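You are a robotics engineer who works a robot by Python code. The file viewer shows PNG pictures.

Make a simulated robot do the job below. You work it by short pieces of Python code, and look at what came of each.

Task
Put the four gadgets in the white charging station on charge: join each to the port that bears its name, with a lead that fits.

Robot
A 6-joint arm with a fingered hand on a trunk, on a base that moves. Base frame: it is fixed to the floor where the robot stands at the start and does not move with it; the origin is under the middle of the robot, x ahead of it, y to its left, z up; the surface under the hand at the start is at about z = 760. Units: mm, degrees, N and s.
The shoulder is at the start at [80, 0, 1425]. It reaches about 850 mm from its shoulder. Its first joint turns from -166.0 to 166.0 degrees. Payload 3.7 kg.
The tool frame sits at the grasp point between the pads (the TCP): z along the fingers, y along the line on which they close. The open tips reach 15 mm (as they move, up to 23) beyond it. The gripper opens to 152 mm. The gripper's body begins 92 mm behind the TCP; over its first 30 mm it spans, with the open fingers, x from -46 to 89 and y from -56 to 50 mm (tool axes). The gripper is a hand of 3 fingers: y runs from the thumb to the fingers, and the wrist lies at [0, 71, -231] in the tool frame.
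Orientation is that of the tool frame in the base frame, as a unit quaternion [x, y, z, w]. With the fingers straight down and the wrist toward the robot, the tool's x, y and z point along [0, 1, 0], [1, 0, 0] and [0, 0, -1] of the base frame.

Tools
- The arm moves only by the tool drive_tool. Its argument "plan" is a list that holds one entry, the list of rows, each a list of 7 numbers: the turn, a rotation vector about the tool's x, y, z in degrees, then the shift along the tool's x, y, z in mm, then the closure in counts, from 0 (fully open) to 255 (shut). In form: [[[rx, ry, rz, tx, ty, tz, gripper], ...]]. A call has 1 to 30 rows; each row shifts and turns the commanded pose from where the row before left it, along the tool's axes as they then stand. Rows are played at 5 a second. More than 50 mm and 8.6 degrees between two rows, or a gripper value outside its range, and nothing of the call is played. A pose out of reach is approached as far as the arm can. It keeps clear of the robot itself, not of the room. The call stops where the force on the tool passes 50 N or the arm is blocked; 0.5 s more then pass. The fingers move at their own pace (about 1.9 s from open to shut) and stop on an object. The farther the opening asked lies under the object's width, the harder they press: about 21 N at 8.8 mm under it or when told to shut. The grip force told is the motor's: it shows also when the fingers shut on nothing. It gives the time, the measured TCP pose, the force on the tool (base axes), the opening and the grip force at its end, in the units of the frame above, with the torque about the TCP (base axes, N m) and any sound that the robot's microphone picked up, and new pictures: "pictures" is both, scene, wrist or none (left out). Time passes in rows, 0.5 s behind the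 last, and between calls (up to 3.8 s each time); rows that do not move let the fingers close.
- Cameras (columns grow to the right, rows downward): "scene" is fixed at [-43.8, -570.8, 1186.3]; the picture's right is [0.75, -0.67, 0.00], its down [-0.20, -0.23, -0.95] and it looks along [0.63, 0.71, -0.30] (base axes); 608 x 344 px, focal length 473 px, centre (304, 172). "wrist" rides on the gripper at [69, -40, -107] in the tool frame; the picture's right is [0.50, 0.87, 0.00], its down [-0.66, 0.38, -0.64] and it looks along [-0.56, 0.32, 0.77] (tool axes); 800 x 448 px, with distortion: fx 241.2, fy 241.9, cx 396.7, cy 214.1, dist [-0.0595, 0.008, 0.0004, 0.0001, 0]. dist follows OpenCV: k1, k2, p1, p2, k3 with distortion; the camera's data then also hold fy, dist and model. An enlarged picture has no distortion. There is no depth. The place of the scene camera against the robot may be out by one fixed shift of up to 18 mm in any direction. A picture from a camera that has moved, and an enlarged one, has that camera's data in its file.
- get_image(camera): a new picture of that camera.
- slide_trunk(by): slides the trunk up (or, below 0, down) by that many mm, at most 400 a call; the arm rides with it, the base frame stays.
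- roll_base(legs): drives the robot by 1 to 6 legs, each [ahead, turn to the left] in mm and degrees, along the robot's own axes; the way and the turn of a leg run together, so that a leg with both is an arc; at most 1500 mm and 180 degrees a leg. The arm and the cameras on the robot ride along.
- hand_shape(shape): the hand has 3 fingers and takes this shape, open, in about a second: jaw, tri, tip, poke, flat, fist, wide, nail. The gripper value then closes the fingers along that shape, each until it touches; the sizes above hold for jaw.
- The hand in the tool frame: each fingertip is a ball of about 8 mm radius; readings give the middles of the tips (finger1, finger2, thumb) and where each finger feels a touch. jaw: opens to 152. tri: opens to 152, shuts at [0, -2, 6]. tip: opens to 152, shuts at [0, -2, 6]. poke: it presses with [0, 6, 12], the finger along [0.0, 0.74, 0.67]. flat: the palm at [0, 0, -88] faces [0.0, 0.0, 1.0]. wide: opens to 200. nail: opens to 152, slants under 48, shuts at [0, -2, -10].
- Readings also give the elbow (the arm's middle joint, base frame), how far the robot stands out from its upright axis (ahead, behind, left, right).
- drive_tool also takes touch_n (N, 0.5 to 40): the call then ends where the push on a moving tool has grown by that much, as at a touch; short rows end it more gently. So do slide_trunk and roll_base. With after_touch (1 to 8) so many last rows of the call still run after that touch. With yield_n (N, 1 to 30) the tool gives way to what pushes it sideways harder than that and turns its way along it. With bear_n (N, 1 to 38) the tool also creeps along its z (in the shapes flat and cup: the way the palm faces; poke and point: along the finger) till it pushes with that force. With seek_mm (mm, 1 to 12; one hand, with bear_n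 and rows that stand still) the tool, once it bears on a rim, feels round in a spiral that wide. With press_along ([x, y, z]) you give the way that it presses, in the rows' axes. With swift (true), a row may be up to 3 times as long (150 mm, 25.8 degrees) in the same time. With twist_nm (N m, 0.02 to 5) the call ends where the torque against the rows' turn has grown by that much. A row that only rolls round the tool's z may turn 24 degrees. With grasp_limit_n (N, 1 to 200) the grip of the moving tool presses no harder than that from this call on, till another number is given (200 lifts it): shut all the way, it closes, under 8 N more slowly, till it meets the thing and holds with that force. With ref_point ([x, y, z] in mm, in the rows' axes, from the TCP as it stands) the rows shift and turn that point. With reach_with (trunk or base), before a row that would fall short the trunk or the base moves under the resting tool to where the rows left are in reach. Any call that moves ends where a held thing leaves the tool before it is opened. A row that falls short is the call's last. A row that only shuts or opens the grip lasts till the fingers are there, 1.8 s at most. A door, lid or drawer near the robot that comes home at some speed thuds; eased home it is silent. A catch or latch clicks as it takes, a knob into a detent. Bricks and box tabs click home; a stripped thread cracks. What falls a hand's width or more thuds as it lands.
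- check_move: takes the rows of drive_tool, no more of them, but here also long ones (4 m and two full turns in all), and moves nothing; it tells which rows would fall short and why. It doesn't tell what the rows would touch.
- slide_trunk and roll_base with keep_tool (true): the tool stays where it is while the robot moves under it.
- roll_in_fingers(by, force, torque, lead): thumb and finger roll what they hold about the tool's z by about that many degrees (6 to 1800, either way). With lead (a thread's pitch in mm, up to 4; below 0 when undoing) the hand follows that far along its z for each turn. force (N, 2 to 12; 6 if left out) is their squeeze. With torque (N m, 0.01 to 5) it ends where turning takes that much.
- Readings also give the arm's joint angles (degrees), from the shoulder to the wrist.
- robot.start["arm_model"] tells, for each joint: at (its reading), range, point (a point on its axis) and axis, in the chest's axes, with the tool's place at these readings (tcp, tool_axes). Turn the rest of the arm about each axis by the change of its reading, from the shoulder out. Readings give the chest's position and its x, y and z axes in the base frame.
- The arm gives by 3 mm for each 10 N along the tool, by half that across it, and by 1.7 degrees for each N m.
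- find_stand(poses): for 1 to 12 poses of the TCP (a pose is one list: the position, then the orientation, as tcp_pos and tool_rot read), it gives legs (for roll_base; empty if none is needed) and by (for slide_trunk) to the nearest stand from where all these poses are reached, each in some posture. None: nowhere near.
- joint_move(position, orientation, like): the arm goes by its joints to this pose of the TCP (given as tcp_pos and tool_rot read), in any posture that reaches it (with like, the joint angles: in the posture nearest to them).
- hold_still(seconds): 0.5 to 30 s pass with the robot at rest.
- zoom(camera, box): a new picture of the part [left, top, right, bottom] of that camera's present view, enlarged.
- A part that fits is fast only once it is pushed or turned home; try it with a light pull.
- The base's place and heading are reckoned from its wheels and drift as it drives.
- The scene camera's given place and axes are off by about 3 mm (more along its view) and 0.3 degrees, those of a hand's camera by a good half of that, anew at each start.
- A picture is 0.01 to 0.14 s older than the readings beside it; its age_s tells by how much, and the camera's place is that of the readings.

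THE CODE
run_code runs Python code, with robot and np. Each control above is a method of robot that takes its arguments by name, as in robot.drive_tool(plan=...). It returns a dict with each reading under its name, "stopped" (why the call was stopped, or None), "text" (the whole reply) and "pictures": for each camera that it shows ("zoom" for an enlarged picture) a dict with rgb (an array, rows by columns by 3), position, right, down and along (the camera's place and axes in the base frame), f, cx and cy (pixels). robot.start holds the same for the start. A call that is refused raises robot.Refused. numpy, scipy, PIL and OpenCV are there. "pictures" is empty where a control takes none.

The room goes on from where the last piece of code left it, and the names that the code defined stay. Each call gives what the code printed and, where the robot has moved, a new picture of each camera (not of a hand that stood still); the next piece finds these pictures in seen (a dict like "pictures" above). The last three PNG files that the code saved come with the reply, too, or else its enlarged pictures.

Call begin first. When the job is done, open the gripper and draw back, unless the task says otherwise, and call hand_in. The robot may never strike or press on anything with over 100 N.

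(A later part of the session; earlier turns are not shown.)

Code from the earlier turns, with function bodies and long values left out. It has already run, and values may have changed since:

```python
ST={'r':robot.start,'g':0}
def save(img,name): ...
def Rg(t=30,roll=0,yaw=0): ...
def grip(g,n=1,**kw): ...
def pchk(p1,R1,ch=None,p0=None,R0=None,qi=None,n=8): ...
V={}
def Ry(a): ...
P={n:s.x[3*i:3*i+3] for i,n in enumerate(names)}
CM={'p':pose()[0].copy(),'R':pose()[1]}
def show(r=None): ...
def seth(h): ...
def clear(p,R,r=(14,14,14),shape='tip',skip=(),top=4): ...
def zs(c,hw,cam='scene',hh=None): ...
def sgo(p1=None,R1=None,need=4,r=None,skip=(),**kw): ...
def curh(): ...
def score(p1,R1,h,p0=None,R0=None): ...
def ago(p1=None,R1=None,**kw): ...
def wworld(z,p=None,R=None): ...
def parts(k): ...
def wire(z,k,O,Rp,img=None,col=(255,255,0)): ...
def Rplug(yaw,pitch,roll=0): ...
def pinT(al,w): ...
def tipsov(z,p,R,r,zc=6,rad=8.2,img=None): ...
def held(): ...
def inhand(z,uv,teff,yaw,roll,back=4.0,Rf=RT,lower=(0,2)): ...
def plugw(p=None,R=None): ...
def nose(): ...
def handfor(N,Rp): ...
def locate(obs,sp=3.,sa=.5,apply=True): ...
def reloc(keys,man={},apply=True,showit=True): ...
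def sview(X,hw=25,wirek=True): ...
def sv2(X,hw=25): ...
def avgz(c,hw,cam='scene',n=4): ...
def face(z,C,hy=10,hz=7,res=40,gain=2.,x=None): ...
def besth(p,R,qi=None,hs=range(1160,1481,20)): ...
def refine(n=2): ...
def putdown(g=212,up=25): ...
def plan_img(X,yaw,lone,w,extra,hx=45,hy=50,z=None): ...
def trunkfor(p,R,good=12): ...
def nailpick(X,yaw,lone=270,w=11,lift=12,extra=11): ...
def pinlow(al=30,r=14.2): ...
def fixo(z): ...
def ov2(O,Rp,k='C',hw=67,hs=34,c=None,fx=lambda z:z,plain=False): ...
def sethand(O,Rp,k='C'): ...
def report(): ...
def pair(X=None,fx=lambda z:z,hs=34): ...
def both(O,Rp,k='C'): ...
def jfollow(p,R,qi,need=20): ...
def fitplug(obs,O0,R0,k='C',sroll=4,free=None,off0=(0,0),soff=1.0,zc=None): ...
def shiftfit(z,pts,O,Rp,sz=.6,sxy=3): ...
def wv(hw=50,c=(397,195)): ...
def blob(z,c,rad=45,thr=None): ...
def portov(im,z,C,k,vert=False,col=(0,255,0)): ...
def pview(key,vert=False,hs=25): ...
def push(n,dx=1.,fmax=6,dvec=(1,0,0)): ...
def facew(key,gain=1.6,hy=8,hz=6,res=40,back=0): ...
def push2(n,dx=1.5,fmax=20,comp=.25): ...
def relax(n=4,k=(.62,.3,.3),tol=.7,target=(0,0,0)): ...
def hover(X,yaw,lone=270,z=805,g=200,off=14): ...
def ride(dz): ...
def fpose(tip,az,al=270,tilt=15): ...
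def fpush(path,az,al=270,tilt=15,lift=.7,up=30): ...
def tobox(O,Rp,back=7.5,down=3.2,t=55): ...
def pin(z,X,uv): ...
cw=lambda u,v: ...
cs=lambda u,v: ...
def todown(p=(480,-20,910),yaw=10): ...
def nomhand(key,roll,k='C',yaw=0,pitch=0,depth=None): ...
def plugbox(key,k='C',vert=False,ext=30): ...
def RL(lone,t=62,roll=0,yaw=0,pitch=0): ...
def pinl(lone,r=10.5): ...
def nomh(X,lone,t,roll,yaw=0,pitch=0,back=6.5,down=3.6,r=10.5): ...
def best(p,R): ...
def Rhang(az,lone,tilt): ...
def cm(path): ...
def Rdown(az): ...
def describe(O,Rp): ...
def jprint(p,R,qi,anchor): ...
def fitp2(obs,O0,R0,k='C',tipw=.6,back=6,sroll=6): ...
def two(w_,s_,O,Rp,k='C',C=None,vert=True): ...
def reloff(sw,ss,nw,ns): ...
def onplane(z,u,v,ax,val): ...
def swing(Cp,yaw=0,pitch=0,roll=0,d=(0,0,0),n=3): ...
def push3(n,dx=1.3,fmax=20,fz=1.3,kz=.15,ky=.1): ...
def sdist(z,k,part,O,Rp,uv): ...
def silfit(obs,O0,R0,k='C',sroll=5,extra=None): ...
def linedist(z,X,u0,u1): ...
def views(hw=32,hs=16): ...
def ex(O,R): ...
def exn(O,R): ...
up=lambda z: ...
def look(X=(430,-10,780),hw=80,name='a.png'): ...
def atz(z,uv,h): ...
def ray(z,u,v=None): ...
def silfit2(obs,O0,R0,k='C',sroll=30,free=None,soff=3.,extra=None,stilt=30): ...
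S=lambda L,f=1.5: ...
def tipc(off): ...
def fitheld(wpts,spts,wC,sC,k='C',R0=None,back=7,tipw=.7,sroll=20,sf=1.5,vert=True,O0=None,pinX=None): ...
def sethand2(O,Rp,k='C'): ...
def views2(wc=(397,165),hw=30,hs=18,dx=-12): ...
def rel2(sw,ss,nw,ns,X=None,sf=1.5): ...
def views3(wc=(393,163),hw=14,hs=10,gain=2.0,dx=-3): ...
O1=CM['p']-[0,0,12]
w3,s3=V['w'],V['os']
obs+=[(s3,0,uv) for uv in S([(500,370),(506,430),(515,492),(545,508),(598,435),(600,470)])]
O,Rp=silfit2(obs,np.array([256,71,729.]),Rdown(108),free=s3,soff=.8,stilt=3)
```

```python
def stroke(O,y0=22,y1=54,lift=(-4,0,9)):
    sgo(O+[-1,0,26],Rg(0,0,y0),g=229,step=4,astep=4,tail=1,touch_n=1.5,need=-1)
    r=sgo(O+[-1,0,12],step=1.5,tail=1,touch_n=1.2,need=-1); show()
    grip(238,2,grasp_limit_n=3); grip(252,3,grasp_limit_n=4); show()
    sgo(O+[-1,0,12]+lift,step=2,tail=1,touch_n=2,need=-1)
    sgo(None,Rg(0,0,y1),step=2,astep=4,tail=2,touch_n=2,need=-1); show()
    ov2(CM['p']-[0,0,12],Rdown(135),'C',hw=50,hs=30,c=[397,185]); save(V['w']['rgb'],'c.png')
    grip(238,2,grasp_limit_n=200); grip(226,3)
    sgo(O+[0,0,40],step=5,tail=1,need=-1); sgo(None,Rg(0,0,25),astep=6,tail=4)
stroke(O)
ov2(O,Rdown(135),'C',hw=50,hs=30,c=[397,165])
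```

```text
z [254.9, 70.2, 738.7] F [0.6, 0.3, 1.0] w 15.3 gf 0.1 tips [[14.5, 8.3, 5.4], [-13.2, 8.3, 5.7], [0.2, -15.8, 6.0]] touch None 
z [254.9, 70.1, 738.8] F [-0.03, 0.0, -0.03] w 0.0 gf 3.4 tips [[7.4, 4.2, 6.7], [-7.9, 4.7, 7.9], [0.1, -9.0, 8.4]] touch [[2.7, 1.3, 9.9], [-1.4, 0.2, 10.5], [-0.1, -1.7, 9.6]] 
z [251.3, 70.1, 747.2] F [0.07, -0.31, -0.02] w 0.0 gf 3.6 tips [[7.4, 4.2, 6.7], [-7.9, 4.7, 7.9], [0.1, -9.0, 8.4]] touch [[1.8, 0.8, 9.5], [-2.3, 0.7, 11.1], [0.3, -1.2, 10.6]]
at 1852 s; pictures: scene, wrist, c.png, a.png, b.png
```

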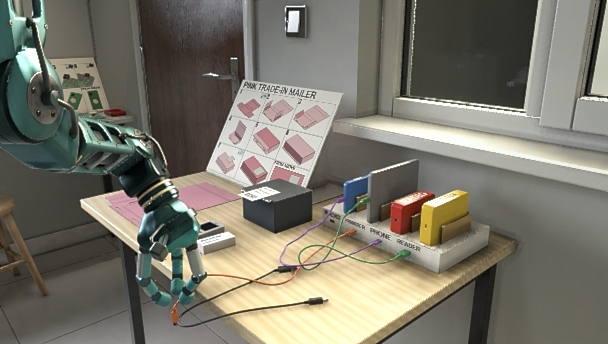

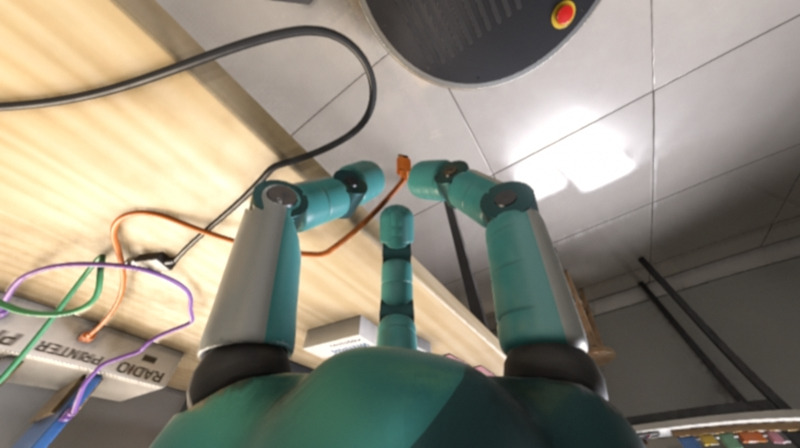

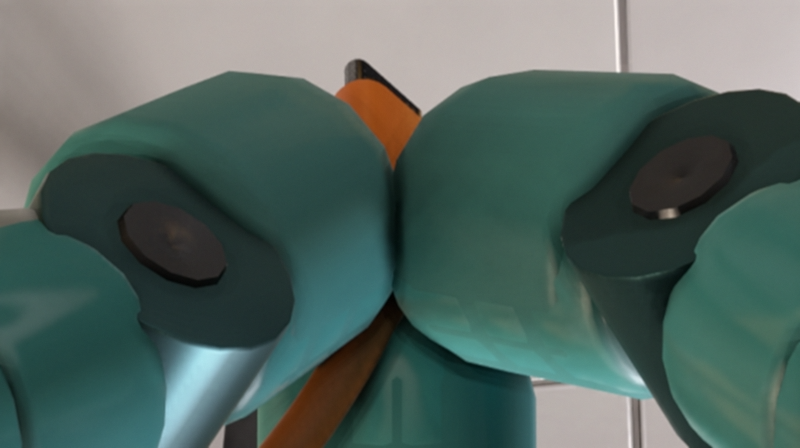

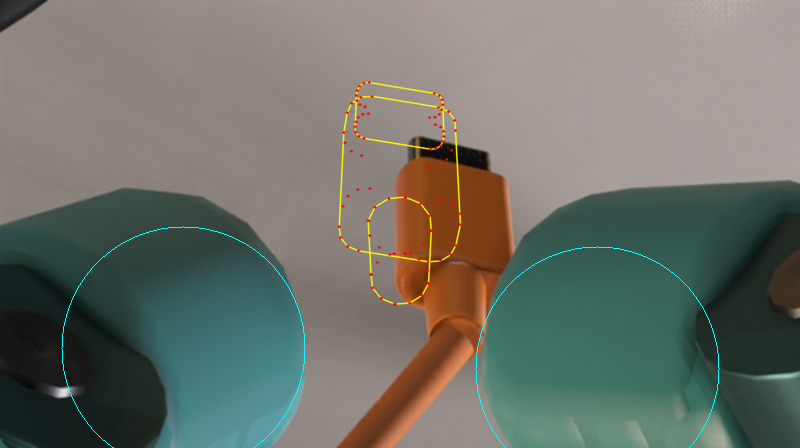

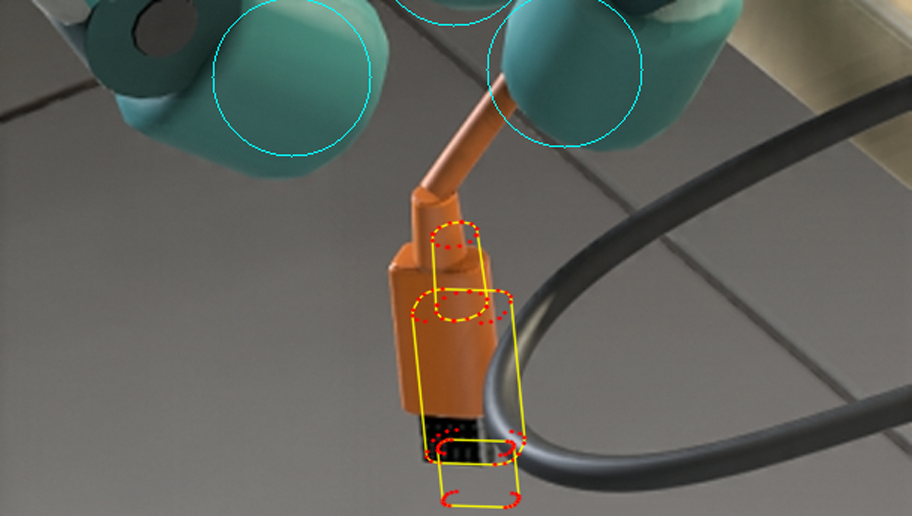

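```python
w3,s3=V['w'],V['os']
obs=[(w3,0,uv) for uv in [(396,180),(397,275),(405,163),(450,163),(495,172),(508,185),(513,240),(410,298)]]+[(w3,1,uv) for uv in [(408,150),(415,137),(450,141),(485,148),(490,160)]]+[(w3,2,uv) for uv in [(427,325),(487,300)]]
obs+=[(s3,0,uv) for uv in S([(388,270),(395,340),(402,408),(440,416),(480,418),(490,262),(405,245)])]+[(s3,1,uv) for uv in S([(420,435),(424,460),(460,465)])]+[(s3,2,uv) for uv in S([(412,200),(413,245),(460,215),(422,188)])]
O,Rp=silfit2(obs,np.array([255,77,727.]),Rdown(132),free=s3,soff=.8,stilt=3)
two(w3,V['os2'],O,Rp)
```

```text
res [ 0.17 -0.13 -0.08 -0.56 -0.2   0.04  0.09 -0.33  0.1   0.02  0.17  0.4  -0.21  0.02  0.13  0.22  0.19  0.14 -0.36 -0.28  0.14  0.36 -0.19  0.21  0.29 -0.21
 -0.08  0.13 -0.47] off [1.95 1.2 ]
O [256.   77.4 727.2] axis [ 0.    0.01 -1.  ] wide az 128.6
at 1852 s; pictures: a.png
```

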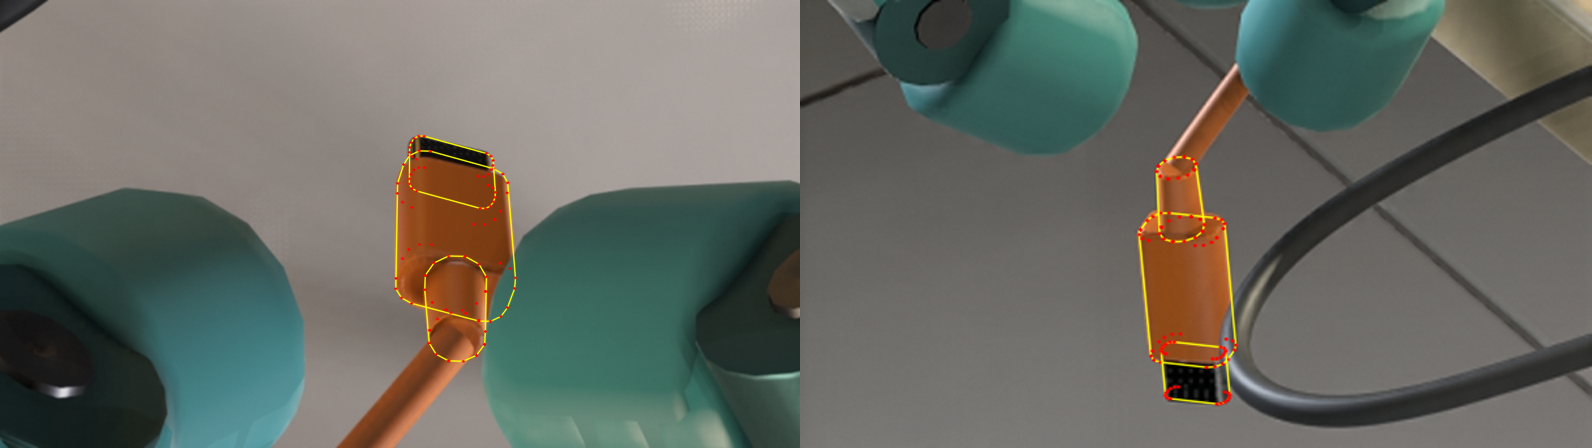

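```python
stroke(O-[-0.5,0,2],y0=23,y1=53,lift=(-3,0,8))
ov2(O,Rdown(155),'C',hw=50,hs=30,c=[397,165])
```

```text
z [254.3, 76.9, 737.4] F [0.1, 0.1, 0.1] w 16.0 gf 0.1 tips [[13.4, 8.1, 5.6], [-14.3, 8.1, 5.6], [-0.2, -16.6, 6.0]] touch None 
z [254.2, 76.9, 737.4] F [-0.08, 0.05, 0.13] w 1.5 gf 4.5 tips [[6.4, 3.4, 7.0], [-7.8, 5.1, 6.0], [-0.2, -9.1, 5.5]] touch [[2.2, 0.7, 6.9], [-3.3, 1.1, 7.0], [-0.6, -3.0, 7.1]] 
z [252.1, 76.8, 744.7] F [-0.37, 0.04, -0.41] w 1.6 gf 3.7 tips [[6.4, 3.4, 7.0], [-7.8, 5.1, 6.0], [-0.2, -9.1, 5.5]] touch [[1.5, 0.9, 7.1], [-2.9, 1.0, 6.6], [0.1, -2.6, 7.6]] 
Traceback (most recent call last):
  File "code401", line 1, in <module>
    stroke(O-[-0.5,0,2],y0=23,y1=53,lift=(-3,0,8))
    ~~~~~~^^^^^^^^^^^^^^^^^^^^^^^^^^^^^^^^^^^^^^^^
  File "code399", line 9, in stroke
    sgo(O+[0,0,40],step=5,tail=1,need=-1); sgo(None,Rg(0,0,25),astep=6,tail=4)
    ~~~^^^^^^^^^^^^^^^^^^^^^^^^^^^^^^^^^^
  File "code64", line 11, in sgo
    if c[0]<need: raise Exception(f'too close {c}')
                  ^^^^^^^^^^^^^^^^^^^^^^^^^^^^^^^^^
Exception: too close (-1.1, 'table', 'th1', np.float64(0.2))
at 1865 s; pictures: scene, wrist, a.png, b.png, c.png
```

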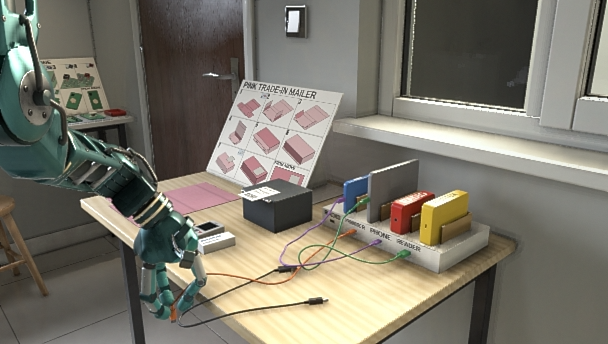

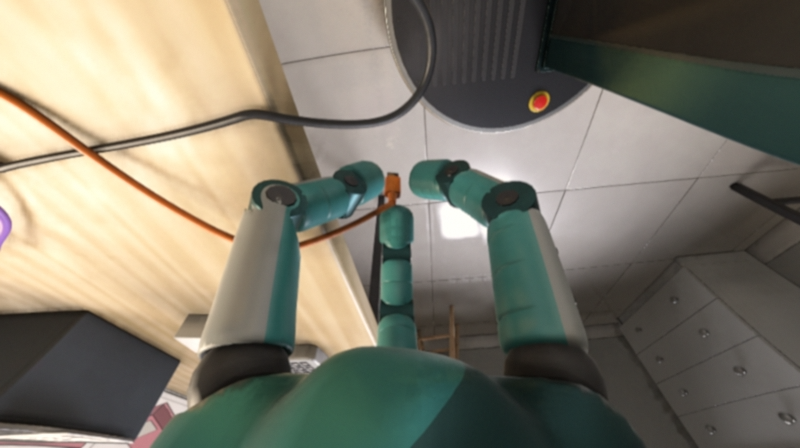

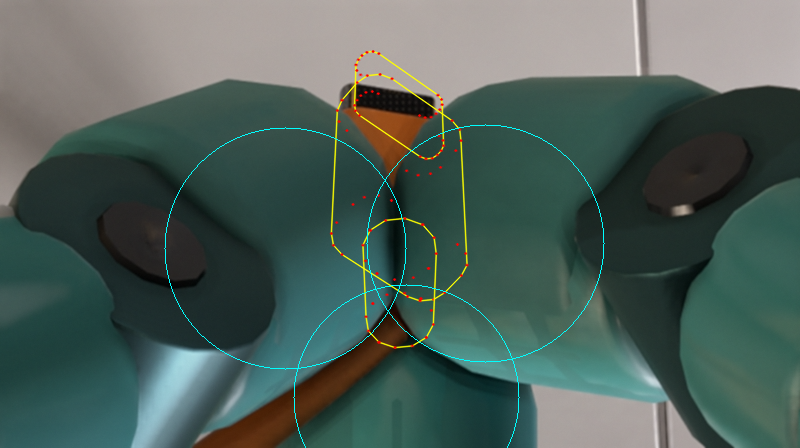

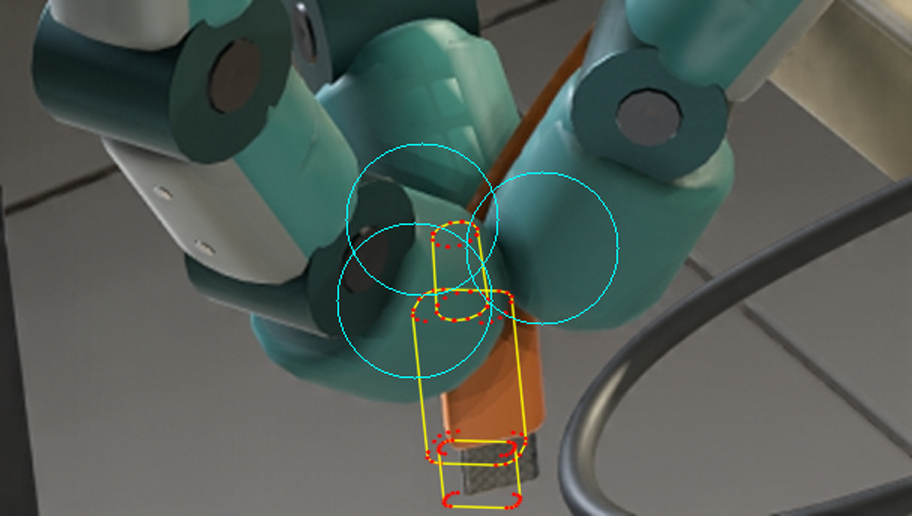

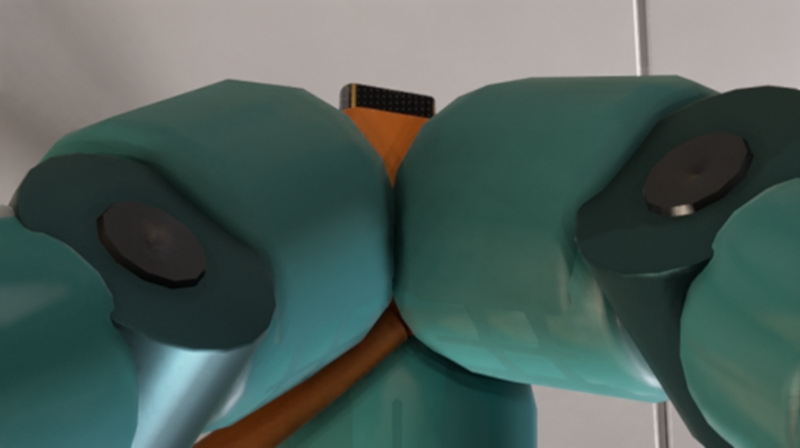

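```python
sgo(CM['p']+[-1,0,14],Rg(0,0,42),step=3,astep=3,tail=1,need=-2,touch_n=1.5)
sgo(O+[0,0,38],Rg(0,0,28),step=4,astep=4,tail=4,need=-1)
ov2(O,Rdown(158),'C',hw=50,hs=30,c=[397,165])
```

```text
at 1868 s; pictures: scene, wrist, a.png, b.png
```

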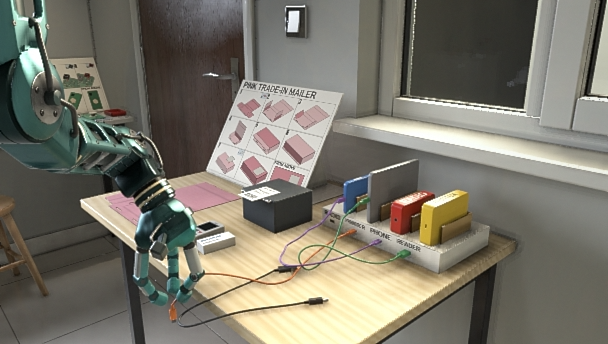

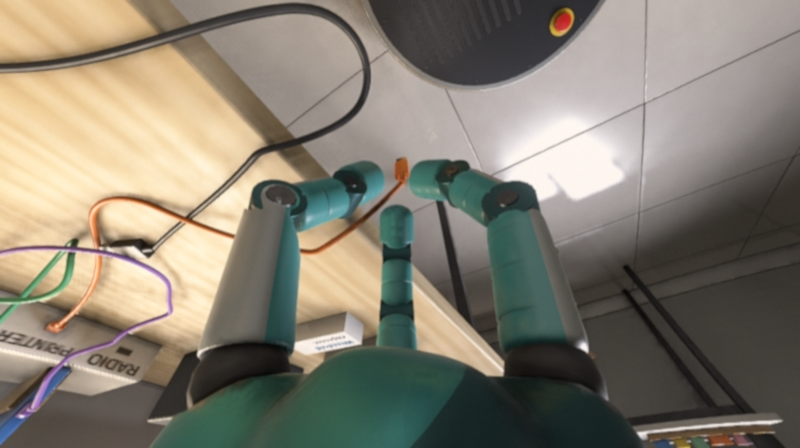

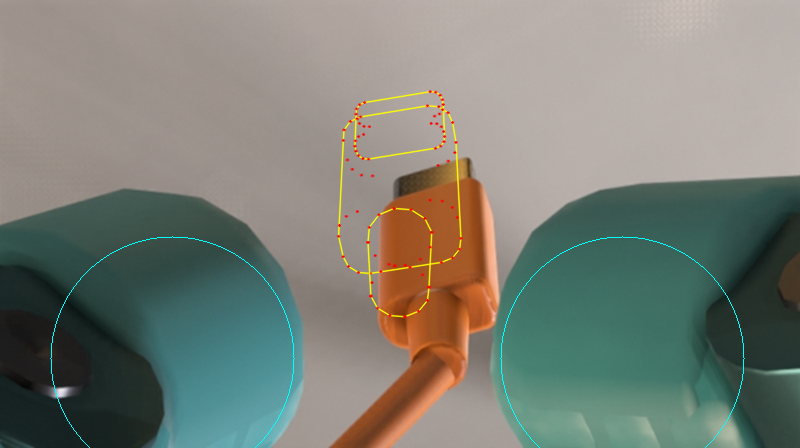

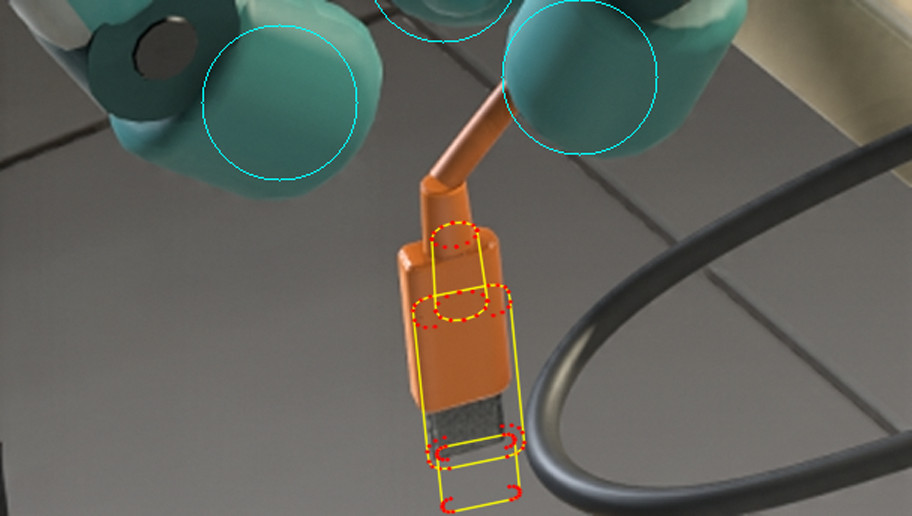

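```python
w3,s3=V['w'],V['os']
obs=[(w3,0,uv) for uv in [(380,215),(379,325),(390,201),(430,191),(470,179),(486,190),(497,260),(498,315),(390,348)]]+[(w3,1,uv) for uv in [(393,185),(400,176),(435,165),(467,157),(473,170)]]+[(w3,2,uv) for uv in [(409,350),(468,350),(455,385)]]
obs+=[(s3,0,uv) for uv in S([(398,255),(404,330),(413,400),(425,413),(470,403),(511,385),(505,310),(497,232),(410,241)])]+[(s3,1,uv) for uv in S([(431,430),(436,459),(470,452),(505,438),(503,410)])]+[(s3,2,uv) for uv in S([(420,190),(422,240),(470,210),(430,175)])]
O,Rp=silfit2(obs,np.array([257,84,728.]),Rdown(165),free=s3,soff=.8,stilt=3)
Rq=Rg(0,0,27)
print(clear(O+[0,0,10],Rq,(14,)*3,top=2))
sgo(O+[-0.5,0,26],Rq,g=229,step=4,astep=4,tail=1,touch_n=1.5,need=-1)
r=sgo(O+[-0.5,0,10.5],step=1.5,tail=2,touch_n=1.2,need=-1); show()
ov2(O,Rp,'C',hw=50,hs=30,c=[397,190])
```

```text
res [-0.08  0.03 -0.25 -0.51 -0.16  0.12  0.25  0.03  0.1  -0.05  0.18  0.23  0.23 -0.25  0.01  0.02 -0.4   0.27  0.37  0.17 -0.02 -0.22  0.02  0.12  0.45  0.54
 -0.39  0.19  0.33  0.09 -0.05  0.02  0.09  0.1  -0.33] off [1.69 0.87]
O [256.5  84.5 729.5] axis [-0.  0. -1.] wide az 166.0
[(3.6, 'table', 'f21'), (7.1, 'table', 'th1')]
z [254.4, 84.8, 740.2] F [0.41, 0.57, 0.14] w 15.5 gf 0.0 tips [[13.6, 8.2, 6.5], [-12.6, 8.0, 6.0], [0.2, -15.8, 6.5]] touch None
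at 1872 s; pictures: scene, wrist, a.png, b.png
```

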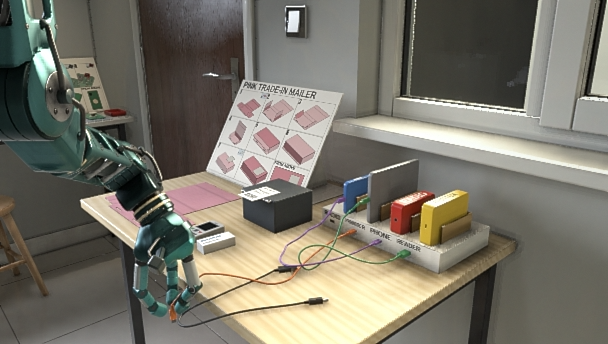

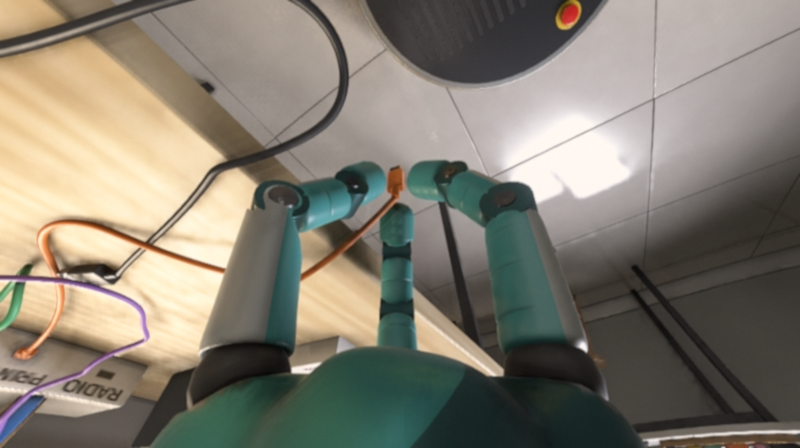

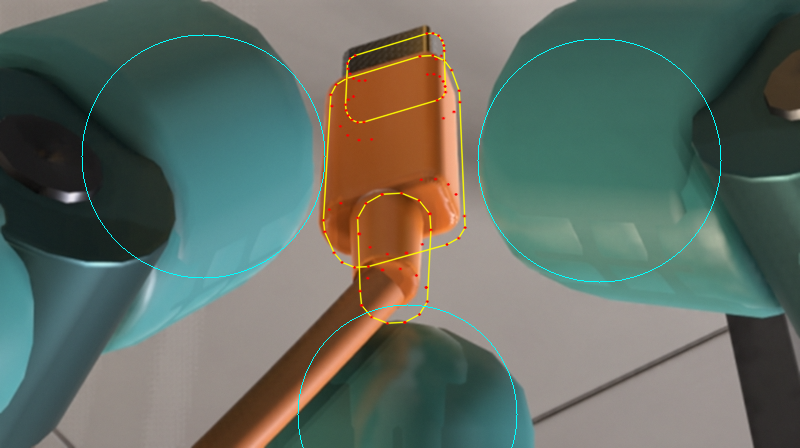

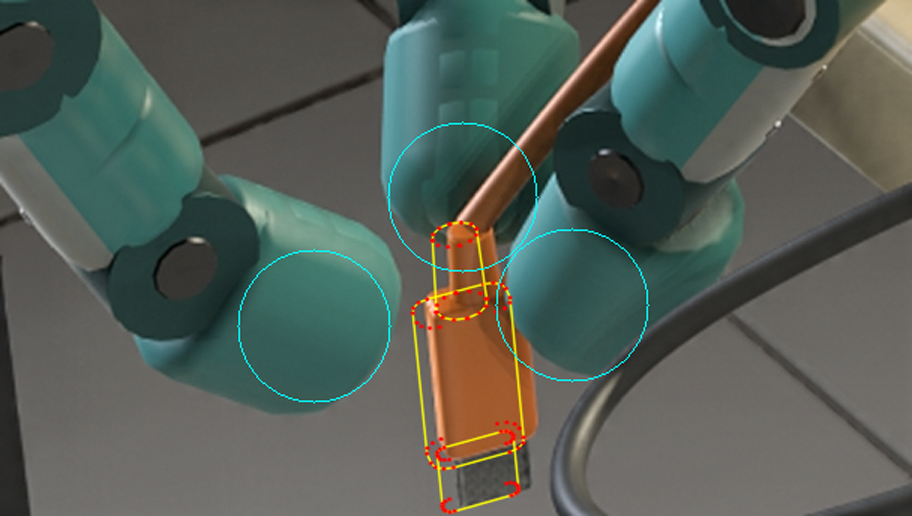

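```python
grip(238,2,grasp_limit_n=3); show()
grip(249,3,grasp_limit_n=3); show()
grip(255,3,grasp_limit_n=5); show()
sgo(CM['p']+[-2,0,55],step=6,tail=1,touch_n=3,need=-1); show()
ov2(CM['p']-[0,0,10.5],Rp,'C',hw=50,hs=30,c=[397,190])
```

```text
z [254.3, 84.8, 740.2] F [-0.05, -0.06, -0.33] w 11.9 gf 2.5 tips [[9.0, 4.7, 3.9], [-8.5, 4.7, 3.6], [0.2, -11.7, 4.2]] touch None 
z [254.3, 84.8, 740.2] F [0.25, 0.05, 0.15] w 6.4 gf 3.3 tips [[8.1, 5.4, 5.4], [-8.1, 5.9, 4.5], [0.2, -10.0, 4.7]] touch [[2.0, 1.8, 6.8], [-1.6, 0.9, 5.3], [0.1, -2.9, 6.9]] 
z [254.3, 84.8, 740.2] F [0.16, -0.08, -0.19] w 5.5 gf 3.5 tips [[8.1, 5.4, 5.4], [-8.1, 5.9, 4.5], [0.8, -9.6, 6.0]] touch [[2.8, 1.0, 6.2], [-1.5, 0.8, 6.3], [0.9, -3.0, 5.4]] 
z [254.8, 82.8, 794.4] F [-0.8, -1.0, -0.4] w 5.3 gf 3.3 tips [[8.1, 5.4, 5.4], [-8.1, 5.9, 4.5], [0.8, -9.6, 6.0]] touch [[1.8, 0.4, 5.9], [-2.7, 1.2, 5.9], [0.4, -3.5, 5.7]]
at 1878 s; pictures: scene, wrist, a.png, b.png
```

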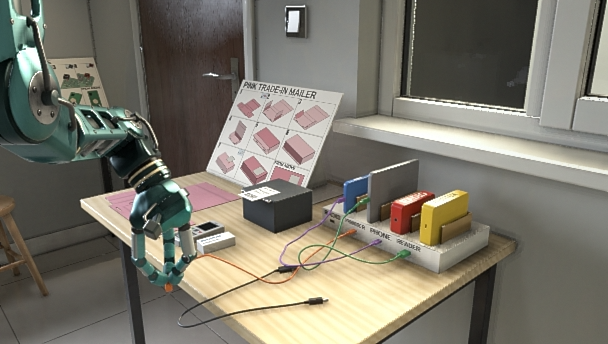

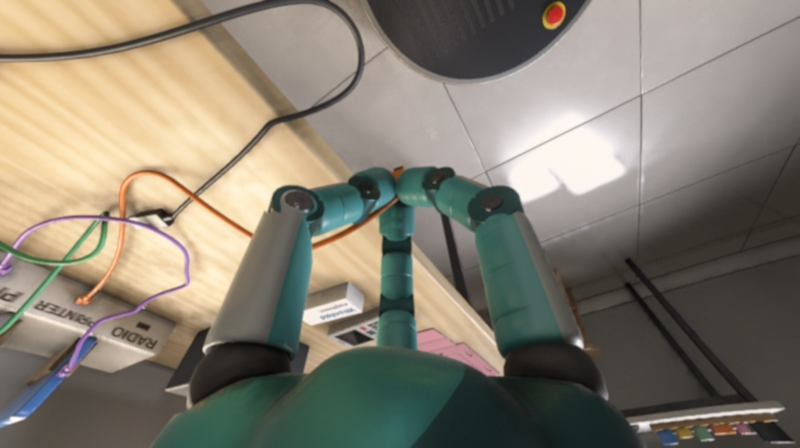

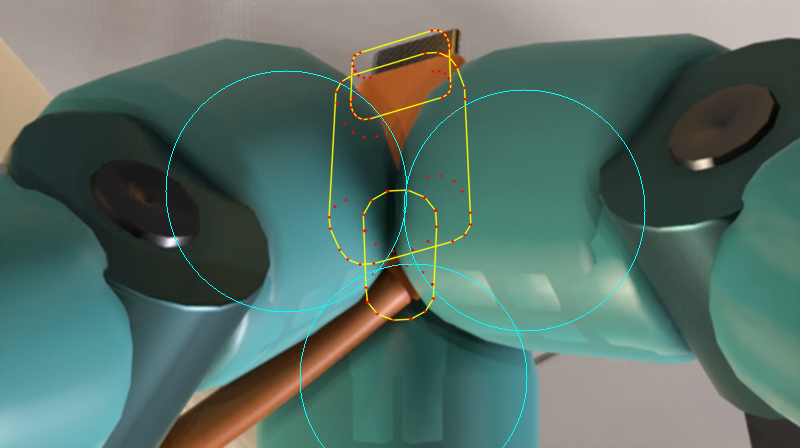

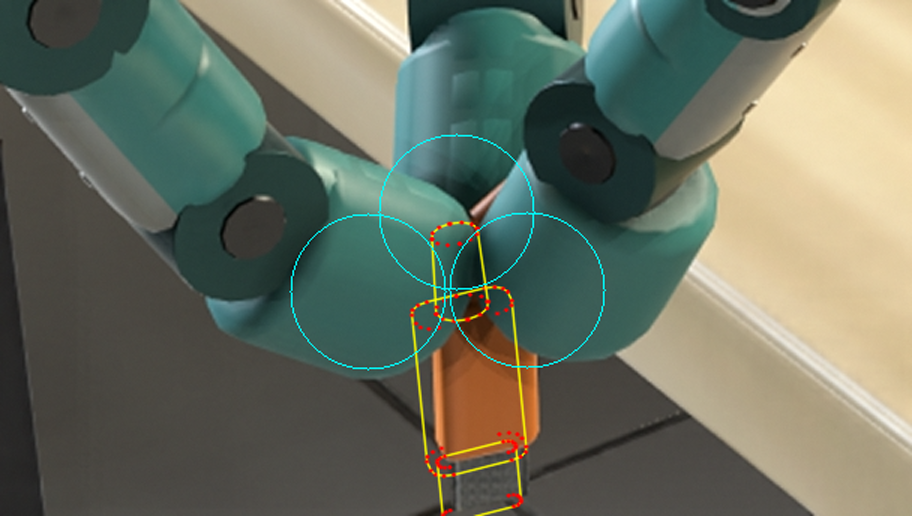

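```python
ago([330,45,835],Rg(0,0,25),step=10,tail=1,touch_n=3); show()
ride(1478-curh())
sgo([355,-70,865],Rg(8,0,5),step=12,tail=1,touch_n=3); show()
AN=np.array([465,-15,765.])
q=jprint([470,-120,890],RL(36,75),[30,8,61,80,-59,-45],AN)
look(X=(450,-40,810),hw=110,name='a.png')
```

```text
z [329.8, 42.9, 836.1] F [-0.2, -0.1, 0.3] w 5.3 gf 3.8 tips [[8.1, 5.4, 5.4], [-8.1, 5.9, 4.5], [0.8, -9.6, 6.0]] touch [[1.3, 0.6, 5.4], [-1.5, 1.5, 5.5], [-0.6, -3.2, 6.5]] 
z [353.3, -70.7, 866.0] F [0.6, 0.4, 0.3] w 5.1 gf 2.9 tips [[8.1, 5.4, 5.4], [-8.1, 5.9, 4.5], [0.8, -9.6, 6.0]] touch [[2.1, 1.8, 6.0], [-1.5, 0.4, 5.6], [-0.7, -3.2, 5.9]] 
goal [ 45.  -0.  64.  60. -71. -38.] 2.643101853107515e-13
[353. -70. 866.] z [ 0.14  0.01 -0.99] gap [ 0.9  -0.42  0.12] lead 160 [(88.4, 'table', 'f10')]
[356. -45. 842.] z [ 0.19  0.21 -0.96] gap [ 0.8  -0.6   0.03] lead 137 [(64.1, 'table', 'th0')]
[365. -24. 830.] z [ 0.29  0.37 -0.88] gap [ 0.65 -0.75 -0.1 ] lead 119 [(50.6, 'table', 'th0')]
[382.  -9. 829.] z [ 0.42  0.47 -0.78] gap [ 0.47 -0.84 -0.26] lead 105 [(47.5, 'table', 'th1')]
[403.  -6. 835.] z [ 0.57  0.5  -0.65] gap [ 0.26 -0.86 -0.43] lead 94 [(48.4, 'table', 'th1')]
[425. -15. 847.] z [ 0.72  0.46 -0.52] gap [ 0.06 -0.79 -0.61] lead 91 [(56.8, 'table', 'th1')]
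[447. -38. 862.] z [ 0.84  0.35 -0.41] gap [-0.11 -0.63 -0.77] lead 101 [(68.6, 'table', 'th2')]
[463. -74. 877.] z [ 0.93  0.19 -0.32] gap [-0.23 -0.39 -0.89] lead 126 [(84.1, 'table', 'th2')]
[ 470. -120.  890.] z [ 0.97  0.   -0.26] gap [-0.26 -0.1  -0.96] lead 163 [(102.3, 'table', 'th2')]
at 1888 s; pictures: scene, wrist, a.png
```

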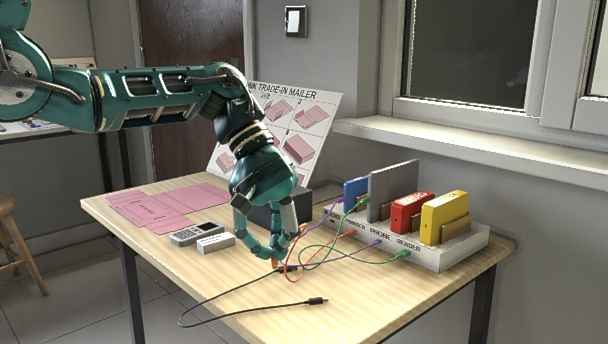

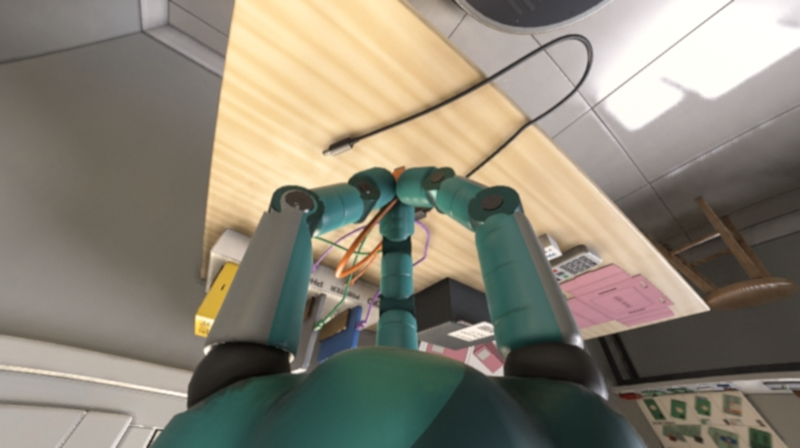

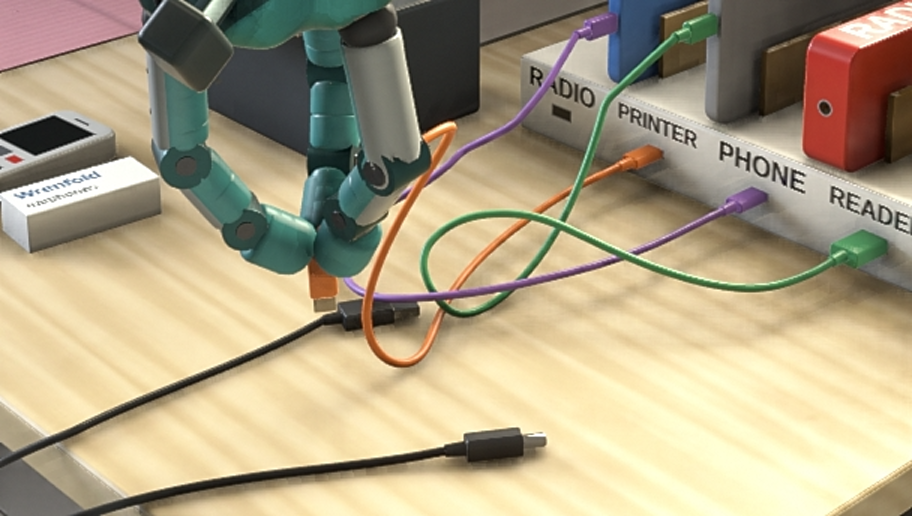

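```python
ago([365,-115,880],Rg(14,0,0),step=10,tail=1,touch_n=3); show()
q=jprint([470,-145,900],RL(36,75),[30,8,61,80,-59,-45],AN)
```

```text
z [363.8, -115.0, 880.8] F [-0.4, 0.0, 0.8] w 5.1 gf 4.1 tips [[8.1, 5.4, 5.4], [-8.1, 5.9, 4.5], [0.8, -9.6, 6.0]] touch [[1.4, 0.6, 6.0], [-2.1, 0.5, 6.7], [-0.4, -3.2, 5.5]] 
goal [ 49.   2.  64.  59. -75. -38.] 2.989612742458091e-13
[ 363. -115.  881.] z [ 0.24 -0.   -0.97] gap [ 0.84 -0.5   0.21] lead 184 [(102.7, 'table', 'f10')]
[370. -91. 857.] z [ 0.31  0.18 -0.93] gap [ 0.73 -0.68  0.11] lead 153 [(79.5, 'table', 'th0')]
[381. -72. 845.] z [ 0.41  0.31 -0.86] gap [ 0.57 -0.82 -0.03] lead 129 [(65.5, 'table', 'th0')]
[397. -59. 842.] z [ 0.53  0.39 -0.75] gap [ 0.39 -0.9  -0.2 ] lead 112 [(60.6, 'table', 'th1')]
[415. -55. 847.] z [ 0.65  0.41 -0.63] gap [ 0.19 -0.9  -0.39] lead 104 [(59.9, 'table', 'th1')]
[434. -62. 857.] z [ 0.77  0.37 -0.52] gap [ 0.   -0.81 -0.59] lead 108 [(66.8, 'table', 'th1')]
[451. -80. 871.] z [ 0.87  0.28 -0.41] gap [-0.15 -0.63 -0.76] lead 125 [(77.3, 'table', 'th2')]
[ 464. -108.  886.] z [ 0.93  0.15 -0.32] gap [-0.24 -0.39 -0.89] lead 152 [(92.9, 'table', 'th2')]
[ 470. -145.  900.] z [ 0.97  0.   -0.26] gap [-0.26 -0.1  -0.96] lead 187 [(112.3, 'table', 'th2')]
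at 1891 s; pictures: scene, wrist
```

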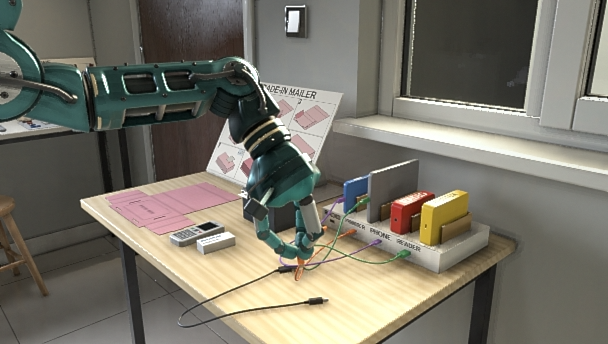

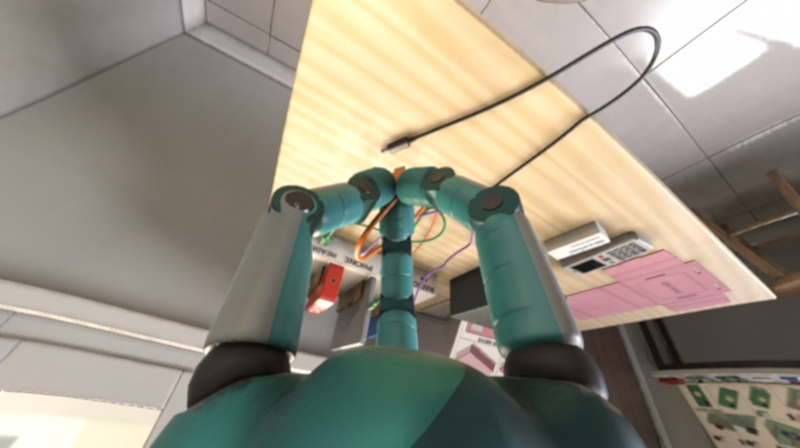

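```python
jfollow([470,-145,900],RL(36,75),[30,8,61,80,-59,-45]); show()
look(X=(500,-70,820),hw=110,name='a.png')
```

```text
jpath [ 49.   2.  64.  59. -75. -38.] (((55.1, 'table', 'th1'), 226, [415.0, -55.0, 847.0]), 180, 842.0)
q [ 49.    1.6  64.7  58.5 -75.3 -37.9] miss [-1.2 -1.   0. ] []
z [468.8, -146.0, 900.0] F [-0.32, 0.2, -0.14] w 5.1 gf 3.6 tips [[8.1, 5.4, 5.4], [-8.1, 5.9, 4.5], [0.8, -9.6, 6.0]] touch [[1.6, 0.8, 6.2], [-1.4, 1.8, 5.9], [-0.4, -1.1, 6.6]]
at 1898 s; pictures: scene, wrist, a.png
```

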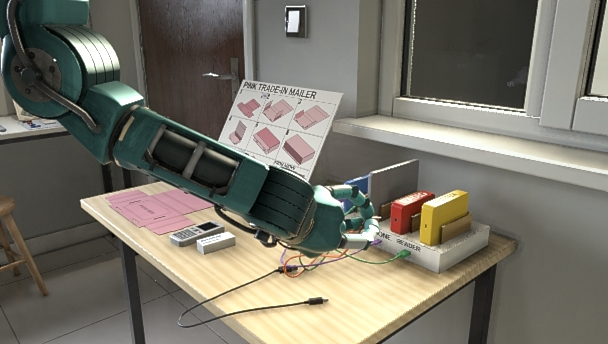

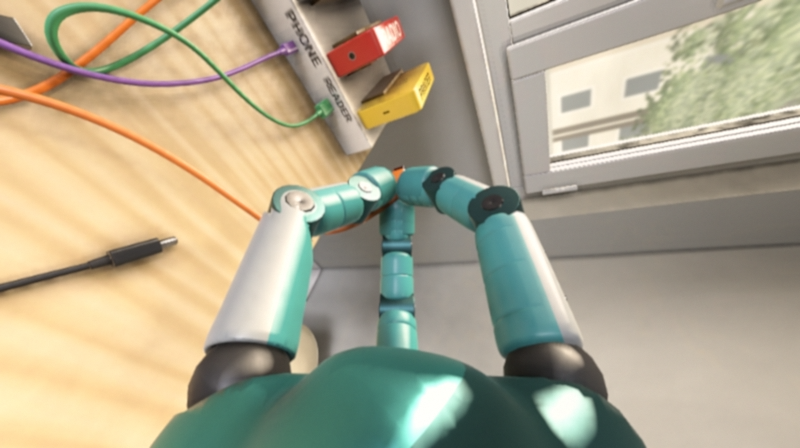

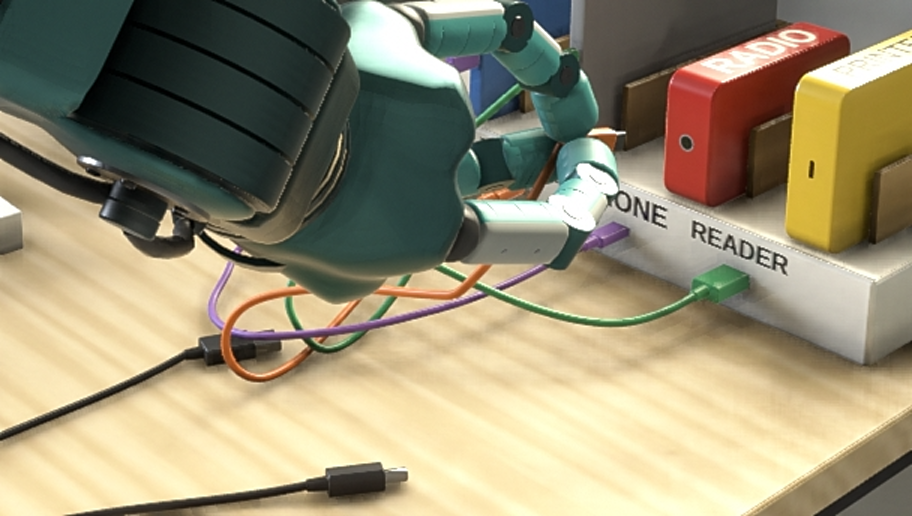

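```python
C=P['yellow']; print(C); seth(1380)
ago([530,-147,870],RL(36,85),step=10,astep=4,touch_n=2.5); show()
seth(1310)
ago(C+[-56,0,0],RL(36,90),step=6,astep=4,tail=3,touch_n=2.5); show()
V['w']=wworld(zs([397,158],42,'wrist')); look(X=C+[-20,0,0],hw=30,name='b.png'); save(V['w']['rgb'],'a.png')
```

```text
[ 638.4  -146.84  843.14]
z [532.0, -147.5, 869.8] F [-0.3, 0.5, 0.1] w 5.1 gf 3.4 tips [[8.1, 5.4, 5.4], [-8.1, 5.9, 4.5], [0.8, -9.6, 6.0]] touch [[2.0, 0.9, 5.5], [-2.5, 0.2, 6.7], [-0.3, -2.3, 7.2]] 
z [581.3, -148.1, 841.8] F [0.25, 0.12, 0.14] w 5.1 gf 3.4 tips [[8.1, 5.4, 5.4], [-8.1, 5.9, 4.5], [0.8, -9.6, 6.0]] touch [[1.7, 1.0, 6.2], [-2.4, 1.5, 6.6], [-0.2, -2.1, 6.9]]
at 1908 s; pictures: scene, wrist, b.png, a.png
```

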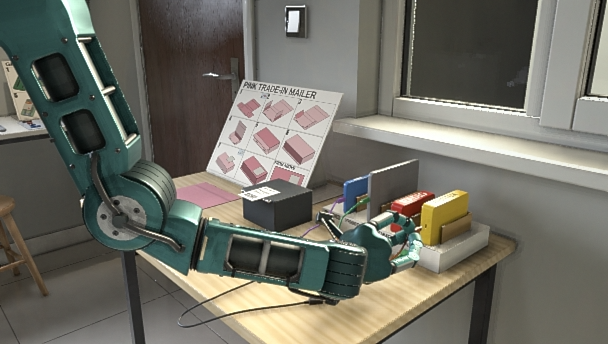

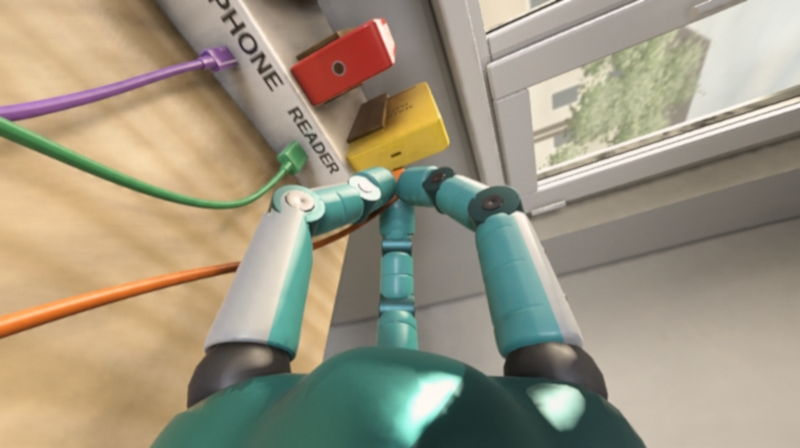

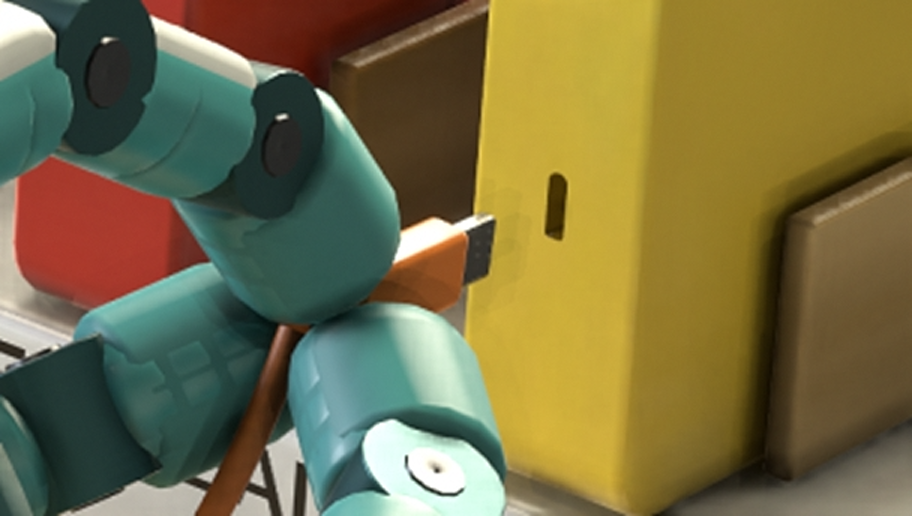

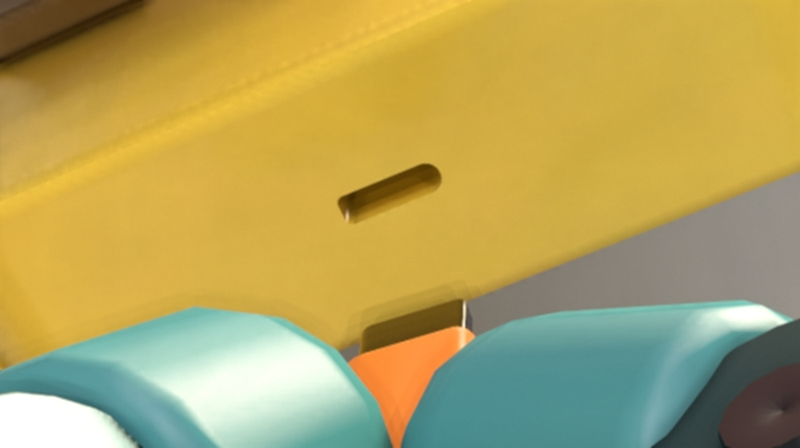

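```python
O,Rp=fitheld([(0,[(349,362),(362,352),(410,338),(455,326),(473,333)]),(1,[(360,340),(368,326),(410,313),(462,299),(472,315)])],
 [(0,[(402,230),(432,217),(452,223),(467,238),(463,275),(458,300),(440,315)]),(1,[(455,223),(478,214),(495,218),(491,255),(487,276),(465,285)])],(389,193),(556,206),R0=Rplug(-3,0,95),back=6)
sethand2(O,Rp)
p,R=handfor(C+[-5.5,0,0.1],Rplug(0,-2,90)); print(p.round(1),R.apply([0,0,1]).round(2),clear(p+[12,0,0],R,(9,9,9)),pchk(p+[12,0,0],R),score(p+[12,0,0],R,curh()))
```

```text
pin [ 0.78 -0.19]
pin [0.21 0.45]
res [-0.19 -0.14 -0.17 -0.13 -0.17  0.1   0.19  0.17  0.19 -0.09  0.12  0.18 -0.04 -0.1  -0.23 -0.21  0.36  0.01 -0.05  0.33  0.18  0.13 -0.19  0.02 -0.   -0.  ] off [0. 0.]
O [ 595.4 -148.   844.4] axis [ 1.   -0.05  0.  ] wide az -93.4
yaw -2.8 pitch 0.0 roll 95.0 nose-C [-18.36  -2.36   1.27] tips in plug [-7.6  0.1 -0.3] off [ 0.12 -0.19  0.77]
[ 595.3 -146.5  844.1] [ 1.    0.05 -0.04] [(14.4, 'yellow', 'f10'), (14.4, 'yellow', 'f20'), (15.3, 'yellow', 'th0'), (30.8, 'yellow', 'f11')] (array([ 35.02,  14.67,  62.28,  66.14, -67.2 , -35.71]), np.float64(47.51260412730076), np.float64(8.994035344190849e-12)) 45.3984424796825
at 1908 s; pictures: a.png
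```

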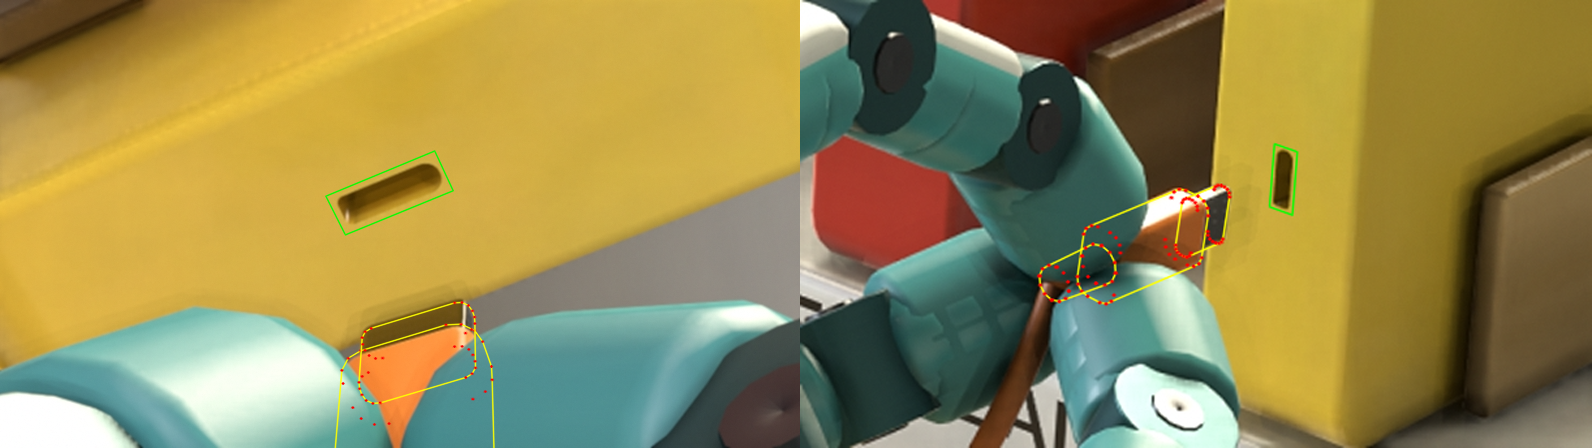

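```python
sgo(p,R,step=3,astep=2,tail=3,touch_n=2); show()
views3(wc=(400,165),hw=24,hs=16,gain=1.0,dx=-8)
```

```text
z [594.9, -146.6, 842.5] F [-0.36, 0.26, 0.07] w 5.1 gf 3.6 tips [[8.1, 5.4, 5.4], [-8.1, 5.9, 4.5], [0.8, -9.6, 6.0]] touch [[2.1, 0.9, 6.2], [-1.9, 1.2, 6.4], [0.5, -1.3, 6.7]]
at 1910 s; pictures: scene, wrist, a.png, b.png
```

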